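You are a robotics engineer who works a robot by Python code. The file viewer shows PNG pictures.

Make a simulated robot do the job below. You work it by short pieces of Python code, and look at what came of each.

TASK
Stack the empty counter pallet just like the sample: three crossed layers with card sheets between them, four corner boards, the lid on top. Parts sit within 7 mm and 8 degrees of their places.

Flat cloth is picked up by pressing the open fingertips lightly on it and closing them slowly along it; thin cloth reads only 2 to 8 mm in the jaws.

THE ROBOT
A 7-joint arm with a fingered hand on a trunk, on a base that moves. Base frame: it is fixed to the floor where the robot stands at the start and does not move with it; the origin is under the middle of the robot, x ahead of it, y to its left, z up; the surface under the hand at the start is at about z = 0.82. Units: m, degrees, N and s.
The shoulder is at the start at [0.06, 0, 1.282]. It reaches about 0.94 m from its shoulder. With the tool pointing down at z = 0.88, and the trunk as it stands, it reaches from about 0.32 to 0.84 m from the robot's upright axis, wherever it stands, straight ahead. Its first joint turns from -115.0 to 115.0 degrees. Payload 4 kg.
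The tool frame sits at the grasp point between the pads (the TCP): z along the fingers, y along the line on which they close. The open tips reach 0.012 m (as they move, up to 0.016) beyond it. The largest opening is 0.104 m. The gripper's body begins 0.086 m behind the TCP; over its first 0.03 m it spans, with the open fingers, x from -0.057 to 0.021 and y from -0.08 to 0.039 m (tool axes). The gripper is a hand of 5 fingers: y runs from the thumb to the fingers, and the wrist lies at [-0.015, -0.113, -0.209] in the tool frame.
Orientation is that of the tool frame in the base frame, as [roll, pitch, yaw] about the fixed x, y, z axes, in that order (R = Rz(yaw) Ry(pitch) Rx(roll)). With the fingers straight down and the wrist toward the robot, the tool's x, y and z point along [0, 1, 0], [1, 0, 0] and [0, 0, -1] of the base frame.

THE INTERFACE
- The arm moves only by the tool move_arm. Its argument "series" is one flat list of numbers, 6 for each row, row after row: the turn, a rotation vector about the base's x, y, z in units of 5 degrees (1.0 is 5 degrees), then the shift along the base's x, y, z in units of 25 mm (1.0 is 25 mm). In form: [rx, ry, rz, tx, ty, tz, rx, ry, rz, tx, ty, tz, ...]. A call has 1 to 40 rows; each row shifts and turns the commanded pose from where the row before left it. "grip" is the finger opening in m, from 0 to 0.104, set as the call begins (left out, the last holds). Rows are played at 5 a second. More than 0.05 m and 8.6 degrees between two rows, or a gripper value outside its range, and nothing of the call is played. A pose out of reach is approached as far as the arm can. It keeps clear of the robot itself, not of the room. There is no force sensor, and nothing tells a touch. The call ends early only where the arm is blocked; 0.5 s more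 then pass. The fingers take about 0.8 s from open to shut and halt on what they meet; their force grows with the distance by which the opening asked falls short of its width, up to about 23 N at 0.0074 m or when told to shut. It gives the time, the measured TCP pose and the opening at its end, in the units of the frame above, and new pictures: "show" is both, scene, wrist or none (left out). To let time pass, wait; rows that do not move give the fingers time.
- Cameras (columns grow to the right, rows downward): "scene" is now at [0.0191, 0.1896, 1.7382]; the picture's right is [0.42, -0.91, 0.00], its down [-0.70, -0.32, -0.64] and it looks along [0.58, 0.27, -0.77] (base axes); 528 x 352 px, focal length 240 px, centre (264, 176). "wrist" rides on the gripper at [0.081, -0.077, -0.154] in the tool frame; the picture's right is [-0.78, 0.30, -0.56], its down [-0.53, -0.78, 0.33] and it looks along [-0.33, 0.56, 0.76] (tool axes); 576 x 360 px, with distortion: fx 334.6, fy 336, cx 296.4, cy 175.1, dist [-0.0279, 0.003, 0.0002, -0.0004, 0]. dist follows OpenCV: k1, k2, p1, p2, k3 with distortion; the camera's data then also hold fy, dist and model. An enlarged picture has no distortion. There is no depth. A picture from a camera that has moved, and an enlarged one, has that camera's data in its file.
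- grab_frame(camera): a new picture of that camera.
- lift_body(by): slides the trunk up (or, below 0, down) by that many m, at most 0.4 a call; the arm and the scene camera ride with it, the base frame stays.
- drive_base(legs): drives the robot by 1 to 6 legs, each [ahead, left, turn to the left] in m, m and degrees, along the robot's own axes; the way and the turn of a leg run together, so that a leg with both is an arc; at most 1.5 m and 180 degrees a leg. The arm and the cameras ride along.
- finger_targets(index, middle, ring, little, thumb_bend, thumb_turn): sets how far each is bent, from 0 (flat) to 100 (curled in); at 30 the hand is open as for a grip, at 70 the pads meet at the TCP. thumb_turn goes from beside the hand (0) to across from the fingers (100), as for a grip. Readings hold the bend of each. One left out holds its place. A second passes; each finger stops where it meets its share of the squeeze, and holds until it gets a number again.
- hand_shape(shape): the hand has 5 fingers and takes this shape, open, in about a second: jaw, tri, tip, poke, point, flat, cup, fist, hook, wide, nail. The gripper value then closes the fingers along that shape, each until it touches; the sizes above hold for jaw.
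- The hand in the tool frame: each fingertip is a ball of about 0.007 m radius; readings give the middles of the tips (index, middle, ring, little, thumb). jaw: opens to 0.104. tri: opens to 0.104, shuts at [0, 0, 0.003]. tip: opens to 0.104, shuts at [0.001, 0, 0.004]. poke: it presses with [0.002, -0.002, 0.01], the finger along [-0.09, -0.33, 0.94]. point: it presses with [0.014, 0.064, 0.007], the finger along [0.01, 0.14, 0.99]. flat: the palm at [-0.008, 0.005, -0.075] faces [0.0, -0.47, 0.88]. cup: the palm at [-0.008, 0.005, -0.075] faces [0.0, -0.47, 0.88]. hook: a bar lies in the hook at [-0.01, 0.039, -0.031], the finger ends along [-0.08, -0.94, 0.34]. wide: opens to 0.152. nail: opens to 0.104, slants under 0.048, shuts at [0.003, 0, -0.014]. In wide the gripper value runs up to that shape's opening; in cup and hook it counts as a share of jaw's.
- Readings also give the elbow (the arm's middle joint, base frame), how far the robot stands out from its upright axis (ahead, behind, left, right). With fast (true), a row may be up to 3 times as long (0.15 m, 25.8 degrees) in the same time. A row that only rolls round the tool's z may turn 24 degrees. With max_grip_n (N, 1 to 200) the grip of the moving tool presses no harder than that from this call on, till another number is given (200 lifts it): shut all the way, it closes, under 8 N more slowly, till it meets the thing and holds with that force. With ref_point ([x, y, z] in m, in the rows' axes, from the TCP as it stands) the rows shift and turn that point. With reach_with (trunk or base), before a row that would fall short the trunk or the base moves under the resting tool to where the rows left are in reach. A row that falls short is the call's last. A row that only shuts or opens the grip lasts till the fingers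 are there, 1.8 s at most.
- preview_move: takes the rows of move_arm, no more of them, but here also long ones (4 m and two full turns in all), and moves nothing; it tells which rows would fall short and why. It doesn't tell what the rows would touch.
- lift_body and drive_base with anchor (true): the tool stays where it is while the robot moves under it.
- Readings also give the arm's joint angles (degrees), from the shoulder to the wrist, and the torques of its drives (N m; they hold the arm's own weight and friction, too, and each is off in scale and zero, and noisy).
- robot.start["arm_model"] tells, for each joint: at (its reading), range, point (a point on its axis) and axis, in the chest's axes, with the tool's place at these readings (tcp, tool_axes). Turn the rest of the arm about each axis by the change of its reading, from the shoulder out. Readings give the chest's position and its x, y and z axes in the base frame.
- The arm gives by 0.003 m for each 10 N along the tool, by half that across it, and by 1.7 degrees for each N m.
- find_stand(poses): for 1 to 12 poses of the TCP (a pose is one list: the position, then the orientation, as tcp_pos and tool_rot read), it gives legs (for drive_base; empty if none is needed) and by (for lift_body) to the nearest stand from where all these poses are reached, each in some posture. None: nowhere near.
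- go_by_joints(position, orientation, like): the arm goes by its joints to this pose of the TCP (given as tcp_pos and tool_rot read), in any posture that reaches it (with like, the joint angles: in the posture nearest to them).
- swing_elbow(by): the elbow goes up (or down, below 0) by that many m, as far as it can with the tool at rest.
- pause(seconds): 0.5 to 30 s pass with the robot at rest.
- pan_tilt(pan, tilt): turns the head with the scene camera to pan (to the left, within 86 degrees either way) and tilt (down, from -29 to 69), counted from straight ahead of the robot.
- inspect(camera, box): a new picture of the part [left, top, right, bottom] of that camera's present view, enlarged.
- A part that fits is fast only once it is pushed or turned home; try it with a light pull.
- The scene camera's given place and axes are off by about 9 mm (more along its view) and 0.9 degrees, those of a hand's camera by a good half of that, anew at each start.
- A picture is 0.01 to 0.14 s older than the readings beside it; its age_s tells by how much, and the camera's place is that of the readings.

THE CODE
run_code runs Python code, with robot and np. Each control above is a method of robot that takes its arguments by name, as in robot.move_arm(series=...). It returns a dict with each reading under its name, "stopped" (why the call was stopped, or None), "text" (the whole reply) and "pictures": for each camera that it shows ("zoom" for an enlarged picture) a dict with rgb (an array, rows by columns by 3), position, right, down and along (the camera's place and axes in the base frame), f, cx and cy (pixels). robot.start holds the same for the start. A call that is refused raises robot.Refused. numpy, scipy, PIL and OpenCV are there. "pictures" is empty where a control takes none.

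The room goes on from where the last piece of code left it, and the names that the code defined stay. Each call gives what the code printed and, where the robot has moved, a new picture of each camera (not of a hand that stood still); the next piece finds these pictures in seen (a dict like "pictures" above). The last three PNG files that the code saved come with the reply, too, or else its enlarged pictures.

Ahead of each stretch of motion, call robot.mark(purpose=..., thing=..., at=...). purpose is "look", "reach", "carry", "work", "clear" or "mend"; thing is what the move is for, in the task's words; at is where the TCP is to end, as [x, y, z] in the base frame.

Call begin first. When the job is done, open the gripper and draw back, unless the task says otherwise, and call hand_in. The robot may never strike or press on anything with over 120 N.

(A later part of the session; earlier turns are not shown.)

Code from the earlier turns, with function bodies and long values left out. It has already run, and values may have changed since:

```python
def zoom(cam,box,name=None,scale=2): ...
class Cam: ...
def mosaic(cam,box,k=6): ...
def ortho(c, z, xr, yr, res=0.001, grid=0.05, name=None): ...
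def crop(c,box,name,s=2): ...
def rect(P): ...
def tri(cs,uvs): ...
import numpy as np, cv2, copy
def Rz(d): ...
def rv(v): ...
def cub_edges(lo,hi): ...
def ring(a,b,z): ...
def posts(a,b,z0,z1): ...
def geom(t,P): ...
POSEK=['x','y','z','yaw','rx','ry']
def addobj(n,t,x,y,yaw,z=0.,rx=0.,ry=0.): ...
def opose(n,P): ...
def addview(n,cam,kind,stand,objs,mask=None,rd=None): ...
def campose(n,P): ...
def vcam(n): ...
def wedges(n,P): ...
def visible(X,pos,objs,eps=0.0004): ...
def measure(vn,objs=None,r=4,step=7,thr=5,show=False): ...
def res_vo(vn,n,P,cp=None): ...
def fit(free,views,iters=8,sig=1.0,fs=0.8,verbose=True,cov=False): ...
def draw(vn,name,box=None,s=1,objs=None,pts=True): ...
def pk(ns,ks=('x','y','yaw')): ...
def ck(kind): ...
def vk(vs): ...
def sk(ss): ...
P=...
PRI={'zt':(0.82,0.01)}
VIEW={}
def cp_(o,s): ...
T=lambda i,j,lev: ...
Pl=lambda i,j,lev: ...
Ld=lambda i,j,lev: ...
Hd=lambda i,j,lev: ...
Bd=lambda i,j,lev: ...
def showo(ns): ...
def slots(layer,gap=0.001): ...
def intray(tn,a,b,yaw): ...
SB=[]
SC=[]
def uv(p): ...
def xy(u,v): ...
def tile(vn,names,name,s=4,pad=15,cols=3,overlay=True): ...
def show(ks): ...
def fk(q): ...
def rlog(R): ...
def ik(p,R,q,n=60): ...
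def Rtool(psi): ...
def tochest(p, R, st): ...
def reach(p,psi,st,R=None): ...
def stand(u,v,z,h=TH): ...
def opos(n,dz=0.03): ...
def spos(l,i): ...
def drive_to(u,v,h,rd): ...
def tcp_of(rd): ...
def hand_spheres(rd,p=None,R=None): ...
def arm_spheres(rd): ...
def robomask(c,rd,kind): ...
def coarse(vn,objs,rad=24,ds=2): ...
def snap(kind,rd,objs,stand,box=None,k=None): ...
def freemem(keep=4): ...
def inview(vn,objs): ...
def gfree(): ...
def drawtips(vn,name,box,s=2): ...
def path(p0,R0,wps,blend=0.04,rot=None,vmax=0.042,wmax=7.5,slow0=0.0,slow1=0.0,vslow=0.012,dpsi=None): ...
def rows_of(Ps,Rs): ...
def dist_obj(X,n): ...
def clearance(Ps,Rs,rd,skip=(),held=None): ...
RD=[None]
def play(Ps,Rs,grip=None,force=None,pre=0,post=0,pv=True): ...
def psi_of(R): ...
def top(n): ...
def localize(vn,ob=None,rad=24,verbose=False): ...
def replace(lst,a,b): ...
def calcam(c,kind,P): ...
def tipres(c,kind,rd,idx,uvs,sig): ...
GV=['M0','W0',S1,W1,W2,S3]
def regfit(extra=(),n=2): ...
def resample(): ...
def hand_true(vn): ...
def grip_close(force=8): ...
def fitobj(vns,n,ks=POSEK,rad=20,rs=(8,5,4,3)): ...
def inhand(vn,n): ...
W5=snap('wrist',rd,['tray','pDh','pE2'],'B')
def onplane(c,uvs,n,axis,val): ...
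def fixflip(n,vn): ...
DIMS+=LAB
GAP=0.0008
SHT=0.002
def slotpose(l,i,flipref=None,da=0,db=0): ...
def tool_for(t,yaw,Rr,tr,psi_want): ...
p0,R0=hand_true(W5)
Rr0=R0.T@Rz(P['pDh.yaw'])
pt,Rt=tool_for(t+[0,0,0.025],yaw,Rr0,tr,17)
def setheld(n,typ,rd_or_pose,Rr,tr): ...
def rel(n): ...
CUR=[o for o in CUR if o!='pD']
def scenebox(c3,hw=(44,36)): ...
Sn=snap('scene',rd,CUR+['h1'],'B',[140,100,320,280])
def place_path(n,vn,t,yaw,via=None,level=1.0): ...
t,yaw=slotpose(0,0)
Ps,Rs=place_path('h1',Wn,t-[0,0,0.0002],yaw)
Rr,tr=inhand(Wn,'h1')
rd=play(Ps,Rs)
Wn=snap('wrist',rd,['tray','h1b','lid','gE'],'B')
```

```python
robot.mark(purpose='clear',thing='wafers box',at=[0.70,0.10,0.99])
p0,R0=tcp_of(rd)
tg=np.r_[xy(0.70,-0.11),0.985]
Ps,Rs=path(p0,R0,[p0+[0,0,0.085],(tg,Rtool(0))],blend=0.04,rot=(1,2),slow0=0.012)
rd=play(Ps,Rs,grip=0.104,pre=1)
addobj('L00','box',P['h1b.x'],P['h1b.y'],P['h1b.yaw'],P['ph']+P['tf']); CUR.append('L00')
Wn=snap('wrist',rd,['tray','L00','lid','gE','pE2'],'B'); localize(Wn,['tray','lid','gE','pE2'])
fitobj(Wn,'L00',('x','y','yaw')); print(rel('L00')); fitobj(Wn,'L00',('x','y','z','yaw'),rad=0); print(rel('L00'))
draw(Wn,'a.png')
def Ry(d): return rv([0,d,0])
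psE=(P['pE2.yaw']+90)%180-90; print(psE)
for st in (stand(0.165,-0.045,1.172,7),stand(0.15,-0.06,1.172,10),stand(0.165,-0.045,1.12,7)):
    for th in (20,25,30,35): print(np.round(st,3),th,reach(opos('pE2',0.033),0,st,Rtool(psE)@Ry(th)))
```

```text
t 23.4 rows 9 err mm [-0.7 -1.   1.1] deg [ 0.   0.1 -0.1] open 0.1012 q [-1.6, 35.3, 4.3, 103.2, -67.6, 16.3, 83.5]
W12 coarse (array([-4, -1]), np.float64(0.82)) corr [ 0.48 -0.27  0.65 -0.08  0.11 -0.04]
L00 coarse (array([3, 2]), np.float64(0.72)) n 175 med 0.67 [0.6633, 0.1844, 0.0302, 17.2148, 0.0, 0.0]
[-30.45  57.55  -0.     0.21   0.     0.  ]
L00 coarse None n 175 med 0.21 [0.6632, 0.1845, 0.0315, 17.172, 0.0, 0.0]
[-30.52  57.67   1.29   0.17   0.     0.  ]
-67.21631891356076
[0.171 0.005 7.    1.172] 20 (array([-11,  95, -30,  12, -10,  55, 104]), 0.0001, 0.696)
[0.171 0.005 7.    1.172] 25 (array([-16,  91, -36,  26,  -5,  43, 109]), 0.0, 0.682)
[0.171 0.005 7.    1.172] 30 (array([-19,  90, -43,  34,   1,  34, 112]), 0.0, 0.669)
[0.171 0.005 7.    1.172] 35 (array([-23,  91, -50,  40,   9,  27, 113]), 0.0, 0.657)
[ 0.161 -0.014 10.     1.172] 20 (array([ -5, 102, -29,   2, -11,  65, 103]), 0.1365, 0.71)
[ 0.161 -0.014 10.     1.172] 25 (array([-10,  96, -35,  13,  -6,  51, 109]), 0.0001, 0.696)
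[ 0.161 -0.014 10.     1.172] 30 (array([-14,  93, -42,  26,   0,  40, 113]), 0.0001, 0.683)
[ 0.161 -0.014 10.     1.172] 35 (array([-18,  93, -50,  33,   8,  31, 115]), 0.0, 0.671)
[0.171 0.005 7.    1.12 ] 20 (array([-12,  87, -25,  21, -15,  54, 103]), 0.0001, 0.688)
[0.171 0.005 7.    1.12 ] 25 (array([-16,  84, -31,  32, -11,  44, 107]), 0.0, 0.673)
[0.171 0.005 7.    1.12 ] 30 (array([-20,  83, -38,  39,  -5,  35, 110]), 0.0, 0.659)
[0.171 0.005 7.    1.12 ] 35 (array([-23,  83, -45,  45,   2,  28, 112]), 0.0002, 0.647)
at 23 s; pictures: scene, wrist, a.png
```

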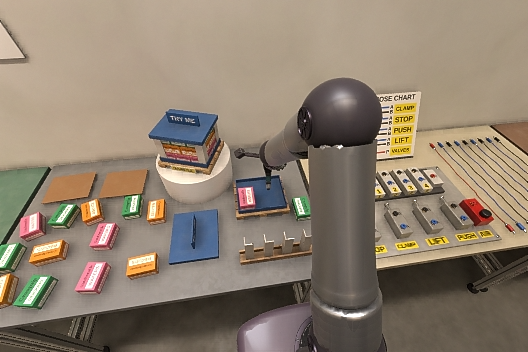

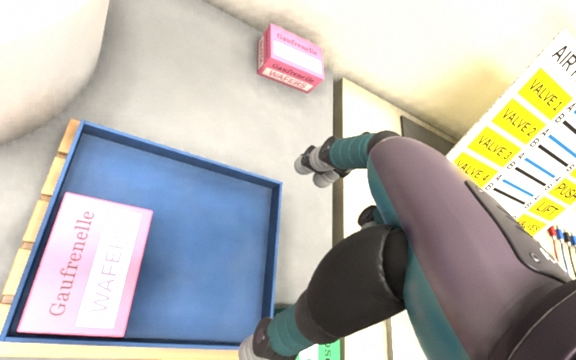

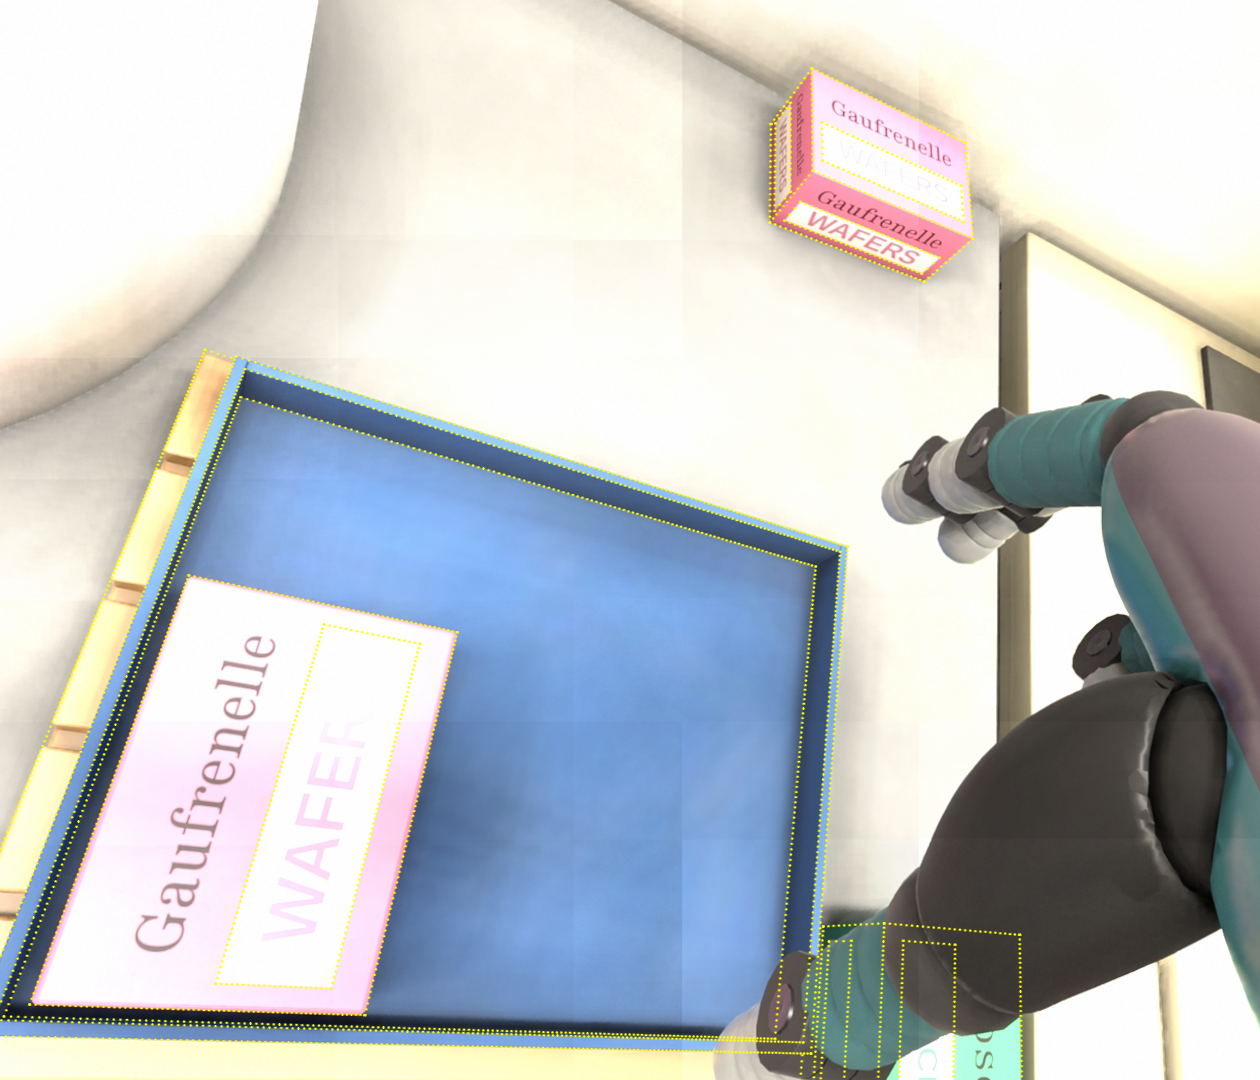

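```python
Sn=snap('scene',rd,CUR,'B',[140,100,320,280]); localize(Sn,[o for o in inview(Sn,CUR) if o not in SB+SC])
GV+=['W9','W11',Wn,Sn]
XF=pk(['pE2'])+pk(['L00'],('x','y','z','yaw'))+pk(['h1','h1b'],POSEK)
cv=regfit(XF,2); show(DIMS[:12]+['zt']+ck('wrist')); showo(['tray']); print(rel('L00'),rel('h1b'),rel('h1'))
for vn in GV[-4:]: show(vk([vn]))
draw(Sn,'a.png',(540,430,940,730),3.3); draw(Wn,'b.png',(0,850,500,1080),3)
```

```text
S13 coarse (array([-1, -1]), np.float64(0.85)) corr [ 0.07 -0.11  0.05 -0.03  0.04 -0.01]
fit n 18780 med|r| 0.17 out>2: 0.01
fit n 18788 med|r| 0.17 out>2: 0.01
{'L': 0.0866, 'W': 0.0577, 'H': 0.0391, 'pa': 0.1806, 'pb': 0.2098, 'ph': 0.026, 'ta': 0.161, 'tb': 0.191, 'tw': 0.0028, 'th': 0.0217, 'tf': 0.0042, 'la': 0.167, 'zt': 0.8178, 'wrist.c0': 0.0014, 'wrist.c1': -0.0066, 'wrist.c2': -0.0088, 'wrist.c3': -0.2221, 'wrist.c4': 0.237, 'wrist.c5': 0.4003}
tray [0.7094, 0.1385, 0.0, 17.035, 0.0, 0.0]
[-30.55  57.7    1.02   0.15   0.     0.  ] [-29.92  58.13   1.08  -0.08  -0.18   0.8 ] [-29.59  58.79  24.52   0.25  -1.39   0.59]
{'W9.v0': 0.0002, 'W9.v1': 0.0001, 'W9.v2': 0.0004, 'W9.v3': -0.0628, 'W9.v4': -0.0011, 'W9.v5': 0.0102}
{'W11.v0': 0.0005, 'W11.v1': -0.0003, 'W11.v2': -0.0001, 'W11.v3': -0.0043, 'W11.v4': 0.0267, 'W11.v5': 0.0201}
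{'W12.v0': 0.0001, 'W12.v1': -0.0, 'W12.v2': 0.0003, 'W12.v3': -0.0234, 'W12.v4': 0.0789, 'W12.v5': -0.0242}
{'S13.v0': 0.0001, 'S13.v1': -0.0001, 'S13.v2': 0.0001, 'S13.v3': -0.0325, 'S13.v4': 0.03, 'S13.v5': -0.0042}
at 23 s; pictures: a.png, b.png
```

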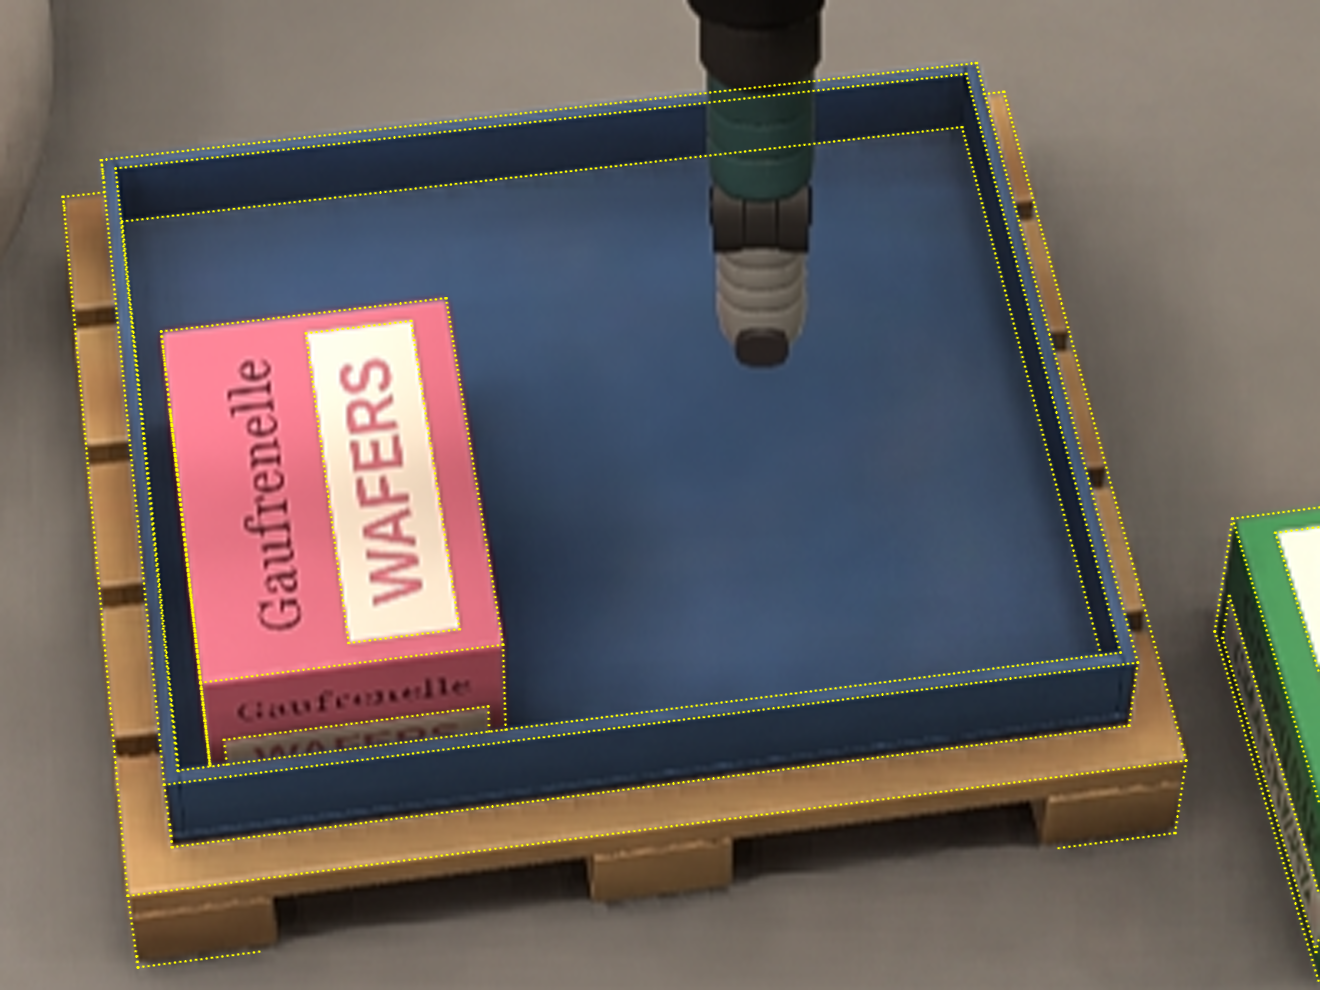

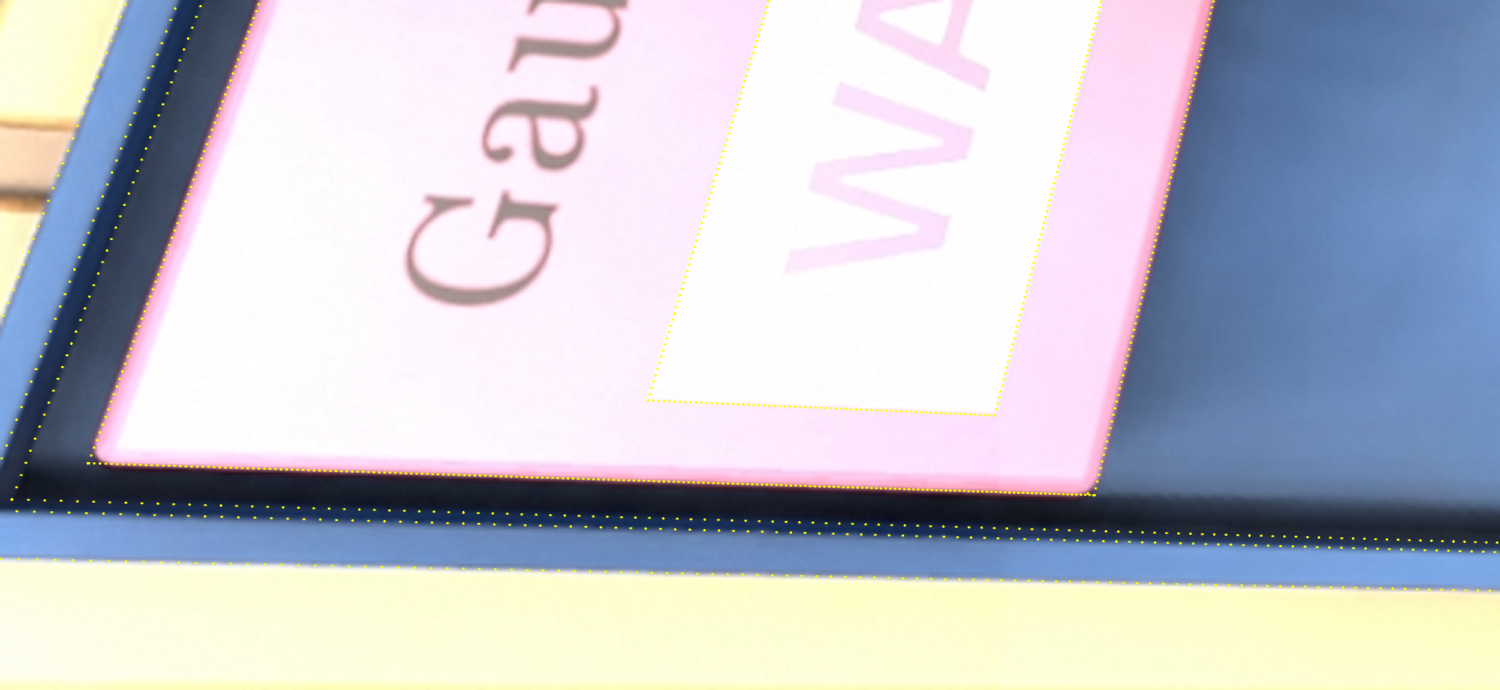

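```python
robot.mark(purpose='reach',thing='wafers box by the wall',at=[P['pE2.x'],P['pE2.y'],top('pE2')-0.006])
rd=drive_to(0.162,-0.042,7,rd); RD[0]=rd; print(rd['text'])
for i in range(3): P['C.s%d'%i]=0.; PRI['C.s%d'%i]=(0,0.0005 if i<2 else 0.05)
p0,R0=tcp_of(rd)
TILT=28
Rt=Rtool(psE)@Ry(TILT); hx=Rtool(psE)[:,0]
tgE=np.array([P['pE2.x'],P['pE2.y'],top('pE2')-0.005])-0.0025*hx
Ps,Rs=path(p0,R0,[tgE+[-0.01,0,0.085],(tgE+[0,0,0.04],Rt)],blend=0.03,rot=(0,1))
print(len(Ps),clearance(Ps,Rs,rd))
print(robot.preview_move(series=[float(x) for r_ in rows_of(Ps,Rs) for x in r_]+[0,0,0,0,0,-1.6])['text'])
```

```text
t: 25.0
tcp_pos: [0.7718, 0.104, 0.9857]
tool_rot: [-179.8, 0.0, 80.0]
gripper_width: 0.1012
shape: tri
bend: [31.0, 30.0, 95.0, 96.0, 30.0, 97.0]
fingertips: [[0.0092, 0.0596, 0.0027], [-0.0091, 0.0589, 0.0043], [-0.0255, -0.0068, -0.0549], [-0.037, -0.0097, -0.0621], [-0.0002, -0.059, 0.0017]]
joint angles: [-1.6, 35.3, 4.3, 103.1, -67.6, 16.4, 83.4]
joint torques: [1.0, -22.16, -1.18, -5.09, -0.32, 0.1, -0.13]
elbow: [0.4297, 0.0467, 1.4565]
trunk travel left (down, up): [-0.752, 0.238]
robot x, y, heading: [0.1732, 0.0122, 7.1]
stands out: [0.68, 0.276, 0.276, 0.276]
chest position: [0.1734, 0.01, 1.1731]
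chest axes: [[0.9922, 0.1245, -0.0018], [-0.1245, 0.9922, -0.0009], [0.0017, 0.0011, 1.0]]
head pan, tilt: [-9.9, 47.9]
14 [('wall', (0.021, 13)), ('pE2', (0.023, 13)), ('Slid', (0.088, 11)), ('tray', (0.09, 5))]
every row is in reach
fingertips at the last pose, as now bent (base frame): [[1.043, 0.064, 0.853], [1.029, 0.058, 0.844], [0.964, 0.103, 0.888], [0.951, 0.1, 0.889], [0.99, 0.17, 0.85]]
at 25 s; pictures: scene, wrist
```

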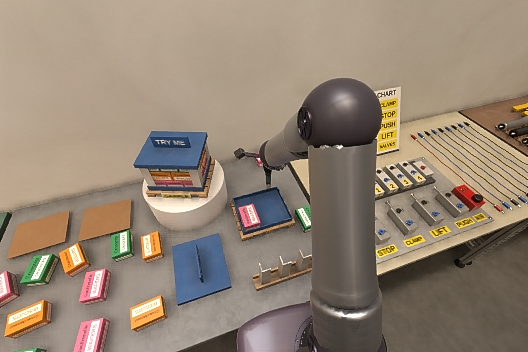

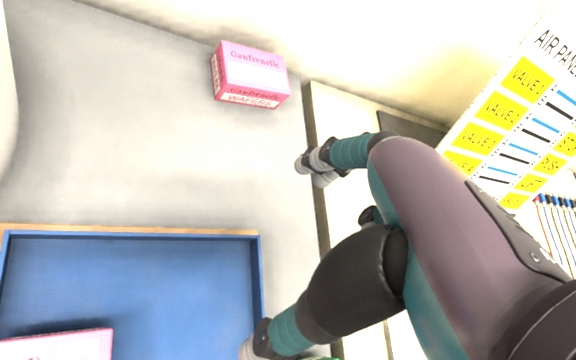

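```python
rd=play(Ps,Rs)
Wn=snap('wrist',rd,['tray','pE2','L00'],'C'); localize(Wn,['tray','pE2','L00'])
draw(Wn,'a.png'); print(rd['text'])
```

```text
t 28.0 rows 13 err mm [-1.2  3.1 -0.4] deg [ 0.16  0.07 -0.09] open 0.1012 q [-8.5, 79.0, -3.9, 39.6, -48.8, 41.2, 125.0]
W14 coarse (array([-1, -2]), np.float64(0.84)) corr [ 0.23  0.25  0.11 -0.05  0.04 -0.01]
t: 28.0
tcp_pos: [1.0101, 0.1184, 0.8915]
tool_rot: [-179.8, -28.0, 22.6]
gripper_width: 0.1012
shape: tri
bend: [31.0, 30.0, 95.0, 96.0, 30.0, 97.0]
fingertips: [[0.0092, 0.0596, 0.0027], [-0.0091, 0.0589, 0.0043], [-0.0255, -0.0068, -0.0549], [-0.037, -0.0097, -0.0621], [-0.0002, -0.059, 0.0017]]
joint angles: [-8.5, 79.0, -3.9, 39.6, -48.8, 41.2, 125.0]
joint torques: [0.57, -33.11, -2.97, -7.07, -0.73, 0.11, -0.18]
elbow: [0.5618, 0.1107, 1.2366]
joints allow a turn about the tool's z of: [20.0, -30.0]
trunk travel left (down, up): [-0.752, 0.238]
robot x, y, heading: [0.1733, 0.0125, 7.1]
stands out: [0.881, 0.276, 0.276, 0.276]
chest position: [0.1745, 0.0118, 1.1719]
chest axes: [[0.9922, 0.1244, -0.0025], [-0.1244, 0.9922, -0.0009], [0.0024, 0.0012, 1.0]]
head pan, tilt: [-9.9, 47.9]
at 28 s; pictures: scene, wrist, a.png
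```

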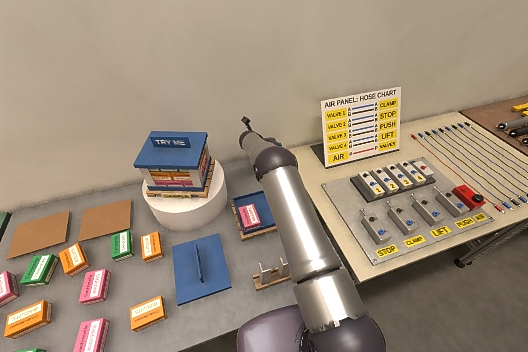

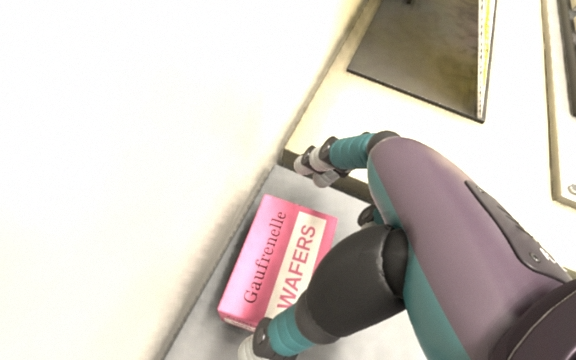

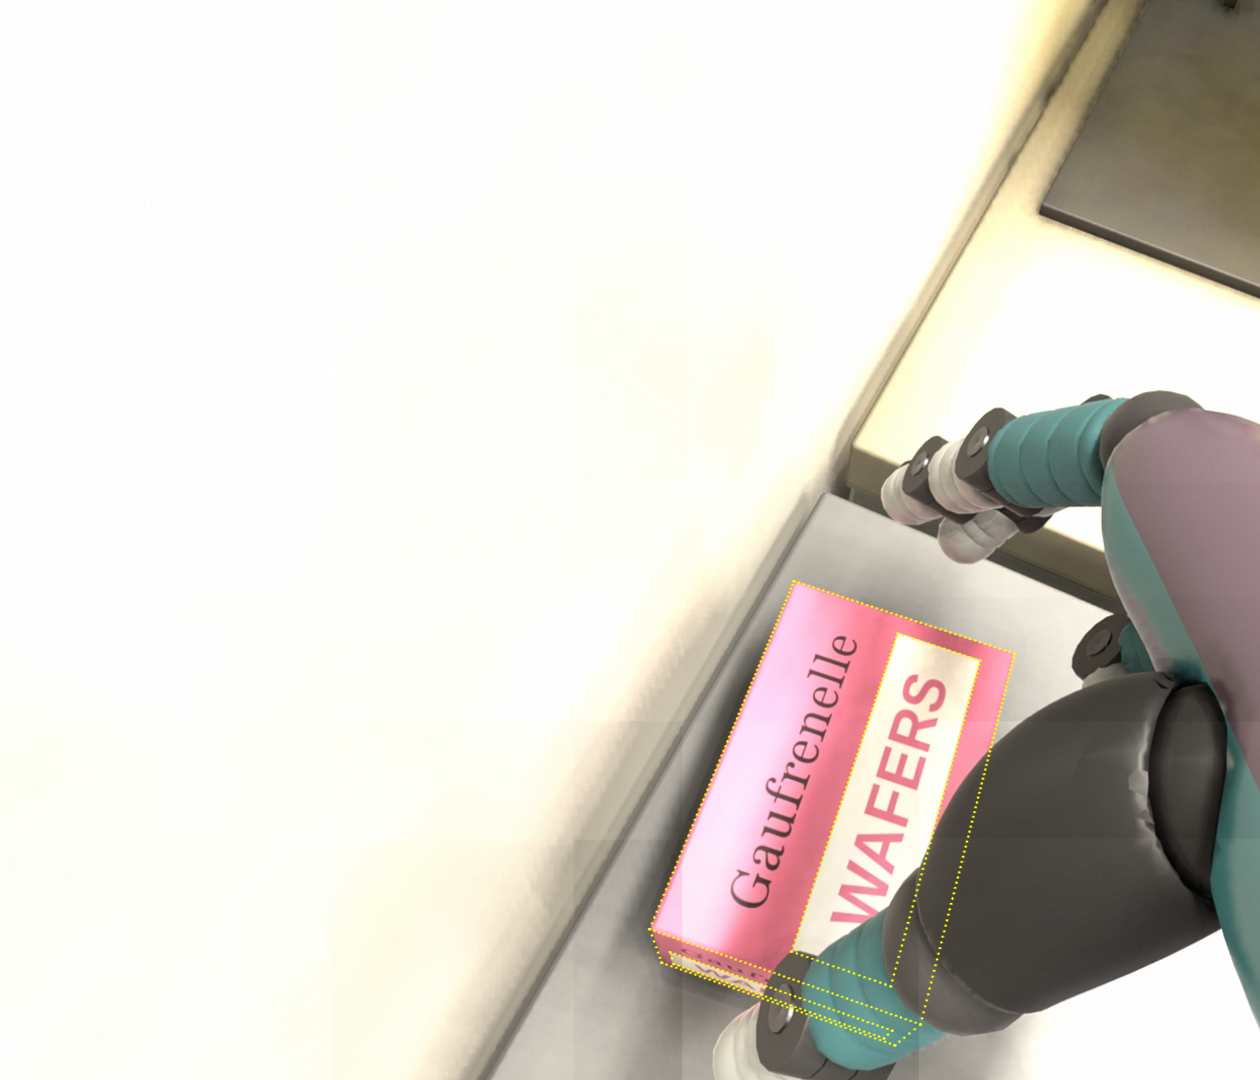

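```python
def grip_close(force=8,extra=2):
    r=robot.move_arm(series=[0.]*6*(1+extra),grip=0.0,max_grip_n=force); RD[0]=r
    print('closed t',r['t'],'open',r['gripper_width'],'tips',[r['fingertips'][i] for i in(0,1,4)]); return r
p0,R0=hand_true(Wn)
tgE=np.array([P['pE2.x'],P['pE2.y'],top('pE2')-0.005])-0.0025*hx
Ps,Rs=path(p0,R0,[(tgE,Rt)],slow1=0.02)
rd=play(Ps,Rs)
rd=grip_close(8)
addobj('h2','box',P['pE2.x'],P['pE2.y'],P['pE2.yaw'])
Wn=snap('wrist',rd,['h2'],'C',[150,100,400,360])
fitobj(Wn,'h2'); Rr,tr=inhand(Wn,'h2'); print(tr,Rr)
draw(Wn,'a.png',s=1.3)
```

```text
t 29.3 rows 5 err mm [ 1.9 -2.6 -1.6] deg [-0.29 -0.23 -0.27] open 0.1012 q [-8.6, 84.7, -5.5, 35.2, -49.0, 40.1, 126.6]
closed t 31.0 open 0.0829 tips [[0.0081, 0.046, 0.004], [-0.0083, 0.0476, 0.0037], [-0.0015, -0.0509, 0.0032]]
h2 coarse (array([-7, -9]), np.float64(0.69)) n 154 med 0.20 [1.0158, 0.1155, -0.001, -66.1048, 0.0935, -0.1224]
[-0.0125 -0.002   0.0315] [[ 0.0166  0.8832  0.4687]
 [ 0.9997 -0.024   0.0099]
 [ 0.02    0.4684 -0.8833]]
at 31 s; pictures: scene, wrist, a.png
```

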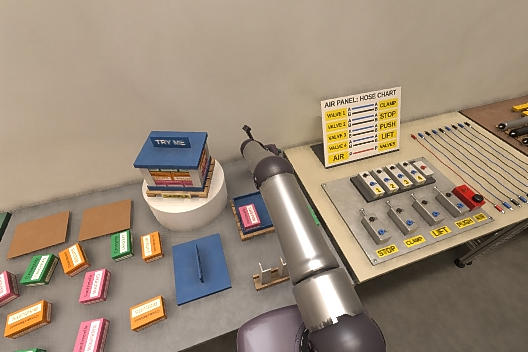

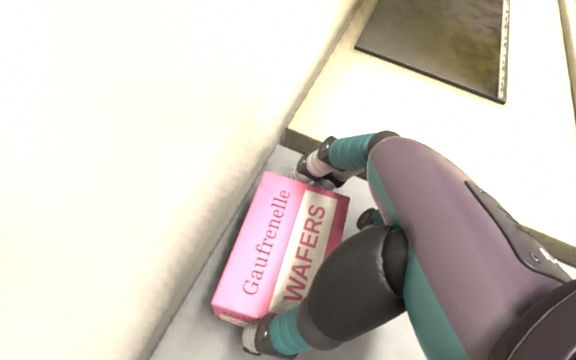

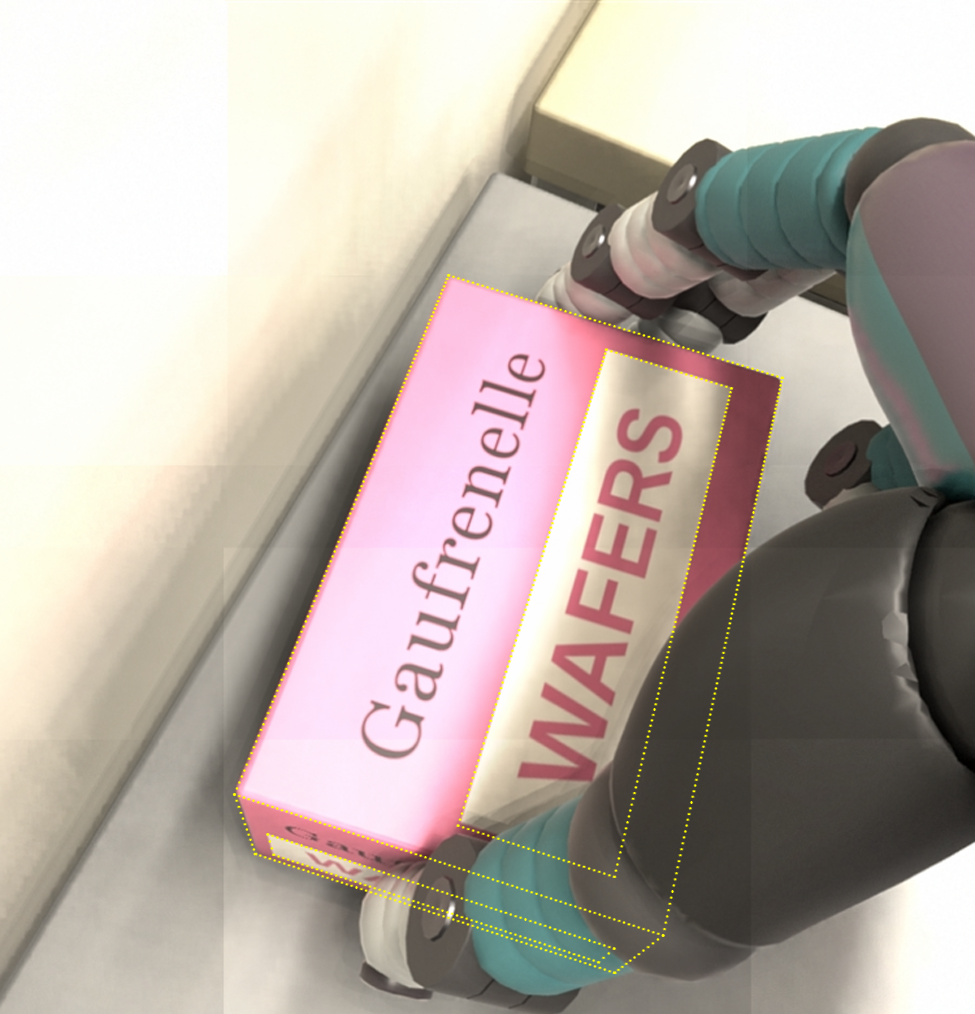

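```python
FLOOR=0.001; PITCH=0.0415
def slots2(l):
    s=1 if l%2==0 else -1
    return [(-s*0.0292,j*0.0584,0) for j in(1,0,-1)]+[(s*0.0437,j*0.0438,90) for j in(1,-1)]
def target(l,a,b,yw,dz=0):
    x,y,yaw=intray('tray',a,b,yw); return np.array([x,y,P['zt']+P['ph']+P['tf']+FLOOR+LZ[l]+dz]),yaw
LZ=[0,PITCH,2*PITCH]
ERR=[np.zeros(6),np.array([-1.2e-3,3.1e-3,-0.4e-3,.16,.07,-.09]),np.array([0.7e-3,0.5e-3,-2e-3,-.13,-.16,-.36])]
_play=play
def play(Ps,Rs,grip=None,force=None,pre=0,post=0,comp=True):
    e=(ERR[-1]-np.mean(ERR[-8:],0)) if comp else np.zeros(6); n=len(Ps)-1
    f=np.clip(np.arange(n+1)/max(1,min(n,3)),0,1) if n<8 else np.clip((np.arange(n+1)-2)/(n-4),0,1)
    P2=Ps+f[:,None]*e[:3]; R2=[rv(e[3:]*s)@R for s,R in zip(f,Rs)]
    pb,Rb=tcp_of(RD[0]); r=_play(P2,R2,grip,force,pre,post); pa,Ra=tcp_of(r)
    err=np.r_[pa-pb-(P2[-1]-P2[0]),np.degrees(rlog(Ra@(R2[-1]@R2[0].T@Rb).T))]; ERR.append(ERR[-1]+err)
    print('   net miss',np.round((err+e)*[1e3,1e3,1e3,1,1,1],2),'e',np.round((ERR[-1]-np.mean(ERR[-8:],0))*[1e3,1e3,1e3,1,1,1],2))
    return r
CUR=[o for o in CUR if o!='pE2']
p0,R0=tcp_of(rd)
t,yaw=target(0,-0.0292,-0.0035,0,0.046); pt,Rt=tool_for(t,yaw,Rr,tr,17)
Ps,Rs=path(p0,R0,[p0+[-0.01,0,0.10],pt+[0,0,0.025],(pt,Rt)],blend=[0.05,0.015],rot=(1,2),slow0=0.005)
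print(len(Ps),clearance(Ps,Rs,rd,held=('box',Rr,tr)))
robot.mark(purpose='carry',thing='wafers box',at=[float(x) for x in pt-[0,0,0.046]])
rd=play(Ps,Rs)
def look(rd,held,Rr,tr,stand,typ='box',scene=True,sbox=None):
    setheld(held,typ,rd,Rr,tr); fixed=[o for o in CUR if o not in SB+SC]
    Wn=snap('wrist',rd,CUR+[held],stand); VIEW[Wn]['objs']=inview(Wn,CUR)+[held]; localize(Wn,inview(Wn,fixed)); vs=[Wn]
    setheld(held,typ,hand_true(Wn),Rr,tr); fitobj(Wn,held)
    if scene:
        Sn=snap('scene',rd,CUR+[held],stand,sbox or scenebox(np.r_[xy(0.72,0.0),0.88],(84,56))); VIEW[Sn]['objs']=inview(Sn,CUR)+[held]; localize(Sn,inview(Sn,fixed)); vs.append(Sn)
        fitobj(vs,held,rad=0,rs=(4,3))
    print(held,'rel',rel(held)); freemem(); return vs
Wn,Sn=look(rd,'h2',Rr,tr,'C'); print(inhand(Wn,'h2'))
draw(Wn,'a.png',s=0.8); draw(Sn,'b.png')
```

```text
19 [('wall', (0.006, 0)), ('L00', (0.008, 18)), ('tray', (0.03, 18)), ('ped', (0.076, 0))]
t 35.1 rows 18 err mm [0.9 0.5 1.4] deg [-0.06  0.3   0.16] open 0.0829 q [-27.5, 56.7, -48.4, 114.2, -64.3, -66.4, 87.2]
   net miss [ 1.77 -0.16  0.2  -0.2   0.17 -0.05] e [ 1.33 -0.12  0.15 -0.15  0.12 -0.04]
W16 coarse (array([-3, -4]), np.float64(0.77)) corr [ 0.98 -0.11 -0.03 -0.17 -0.04 -0.12]
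h2 coarse (array([7, 4]), np.float64(0.66)) n 137 med 0.22 [0.6849, 0.1229, 0.0764, 17.4569, -1.7381, 0.1209]
S17 coarse (array([0, 0]), np.float64(0.8)) corr [ 0.03 -0.02 -0.06 -0.01  0.02 -0.02]
h2 coarse None n 136 med 0.21 [0.6849, 0.1229, 0.0765, 17.4616, -1.7692, 0.1135]
h2 rel [-28.    -7.81  46.25   0.43  -1.66   0.63]
(array([[ 0.0201,  0.8711,  0.4908],
       [ 0.9994, -0.0307,  0.0136],
       [ 0.0269,  0.4902, -0.8712]]), array([-0.0152, -0.002 ,  0.0311]))
at 35 s; pictures: scene, wrist, a.png, b.png
```

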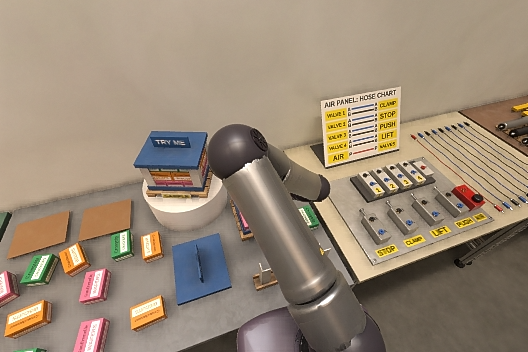

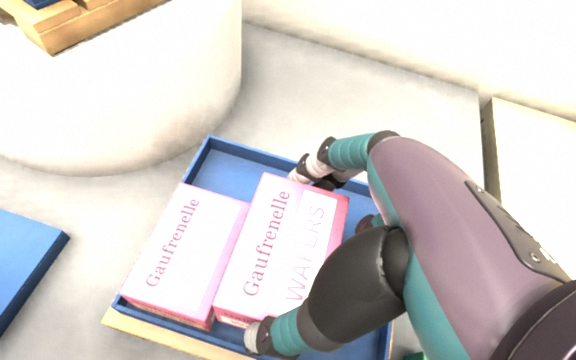

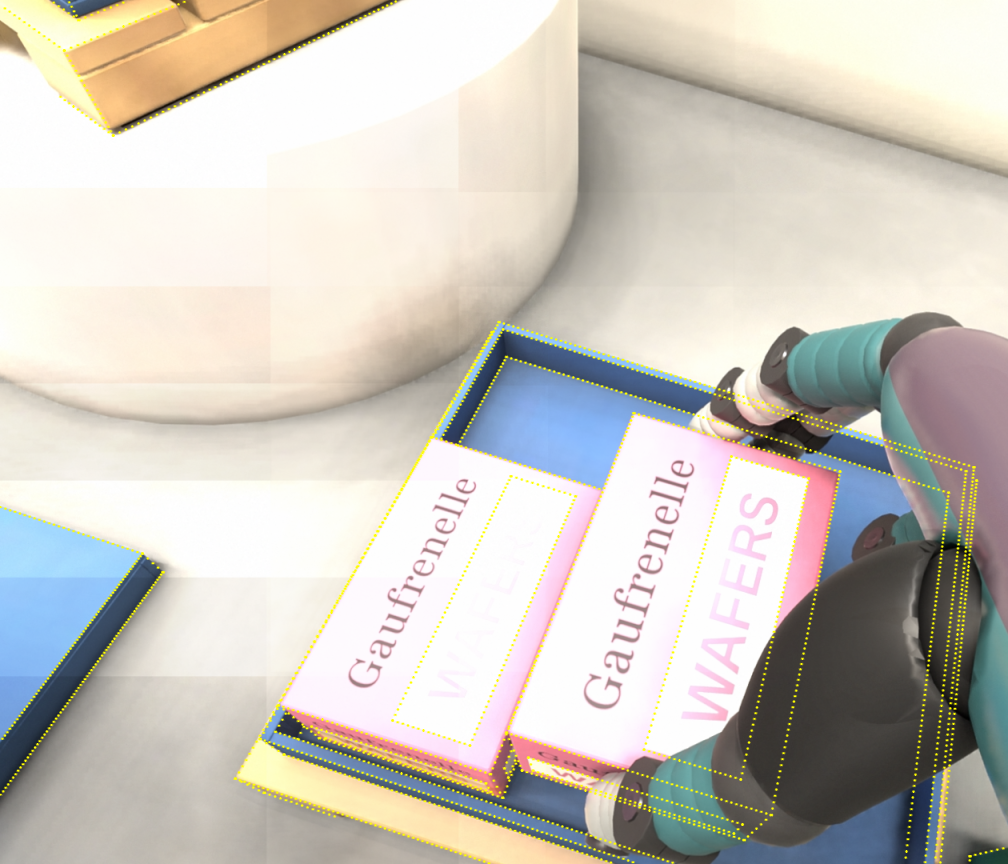

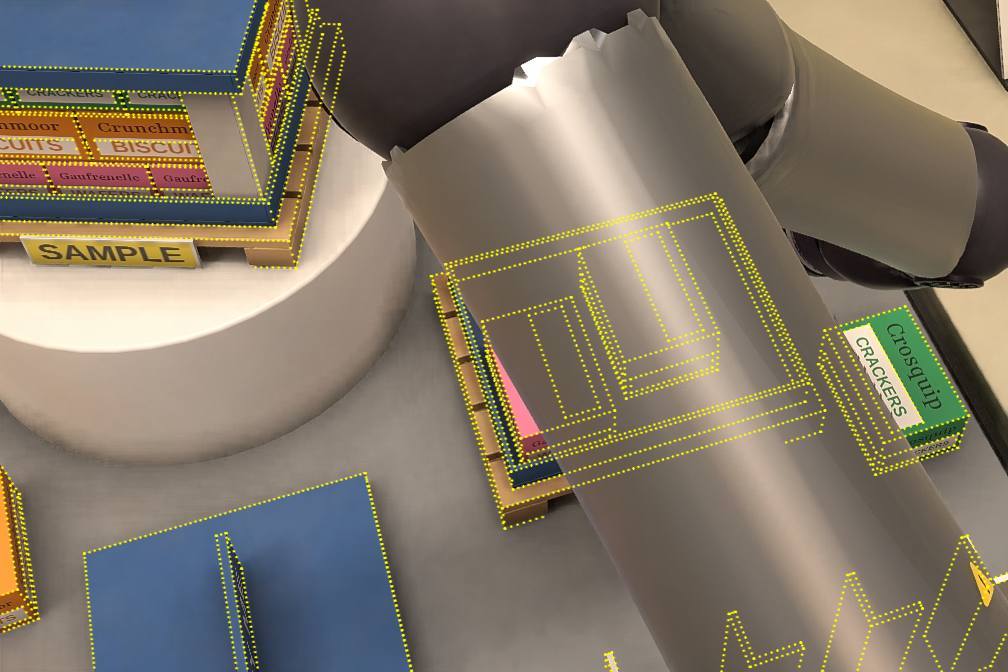

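```python
def ab(a,b,z=0): return Rz(P['tray.yaw'])@np.array([a,b,z])
def lower(n,Wn,t,yaw,off=(0,0),zmid=0.012):
    p0,R0=hand_true(Wn); Ro,to=opose(n,P); yw=P[n+'.yaw']+((yaw-P[n+'.yaw']+90)%180-90)
    D=Rz(yw)@Ro.T; Rt=D@R0; pt=t+D@(p0-to); h=p0[2]-pt[2]
    wps=[pt+ab(*off,h*0.7)]+([pt+ab(*off,zmid)] if h*0.7>zmid+0.004 else [])
    return path(p0,R0,wps+[(pt,Rt)],blend=0.003,rot=(0,1),slow1=0.02,vslow=0.007)
t,yaw=target(0,-0.0292,-0.0008,0,0.0003)
Ps,Rs=lower('h2',Wn,t,yaw,(0,-0.0025)); Rr,tr=inhand(Wn,'h2')
rd=play(Ps,Rs)
Wn,=look(rd,'h2b',Rr,tr,'C',scene=False); print(inhand(Wn,'h2b')); fitobj(Wn,'L00',('x','y','yaw'),rad=0); print(rel('L00'))
draw(Wn,'a.png',(200,300,1260,1080),1.0)
```

```text
t 36.7 rows 6 err mm [-1.6  0.2  0.4] deg [ 0.28 -0.19 -0.23] open 0.0838 q [-24.9, 63.7, -43.6, 112.8, -57.0, -68.4, 82.5]
   net miss [-0.22 -0.97  0.58  0.01  0.07 -0.16] e [-0.17 -0.78  0.46  0.01  0.06 -0.13]
W18 coarse (array([-7, -2]), np.float64(0.69)) corr [ 2.03 -0.52 -1.31 -0.15  0.06 -0.13]
h2b coarse (array([-12,  -8]), np.float64(0.63)) n 138 med 0.23 [0.6818, 0.1302, 0.0311, 16.5003, 0.97, 0.0371]
h2b rel [-28.85   0.16   0.85  -0.53   0.94  -0.25]
(array([[ 0.0173,  0.8796,  0.4755],
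       [ 0.9996, -0.0248,  0.0094],
       [ 0.02  ,  0.4752, -0.8797]]), array([-0.0136, -0.0013,  0.0348]))
L00 coarse None n 242 med 0.29 [0.6633, 0.1845, 0.0312, 16.7821, 0.0, 0.0]
[-30.56  57.45   1.02  -0.25   0.     0.  ]
at 37 s; pictures: scene, wrist, a.png
```

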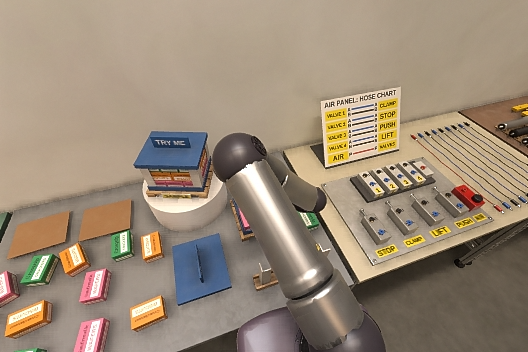

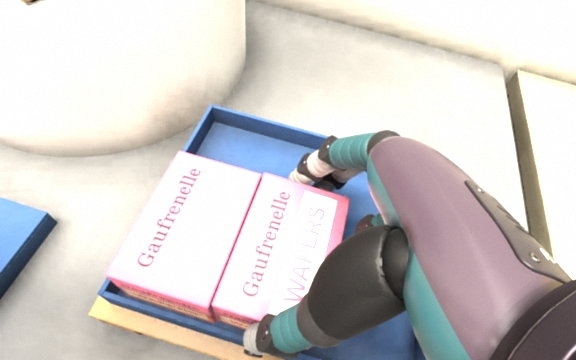

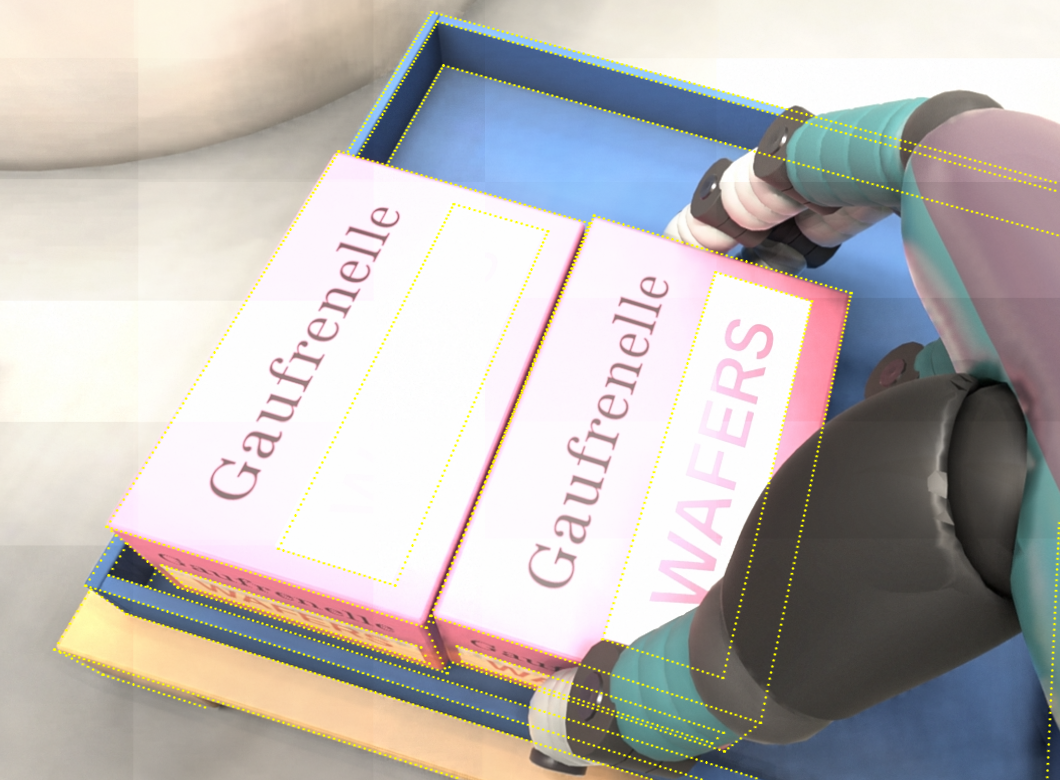

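```python
for n in VIEW[Wn]['obs']:
    r_=res_vo(Wn,n,P); print(n,len(r_),np.median(np.abs(r_)).round(2))
draw(Wn,'a.png')
for k in vk([Wn]): P[k]=0.
setheld('h2b','box',rd,Rr,tr)
draw(Wn,'b.png')
```

```text
tray 153 0.32
lid 25 0.5
h2b 138 0.23
L00 242 0.29
at 37 s; pictures: a.png, b.png
```

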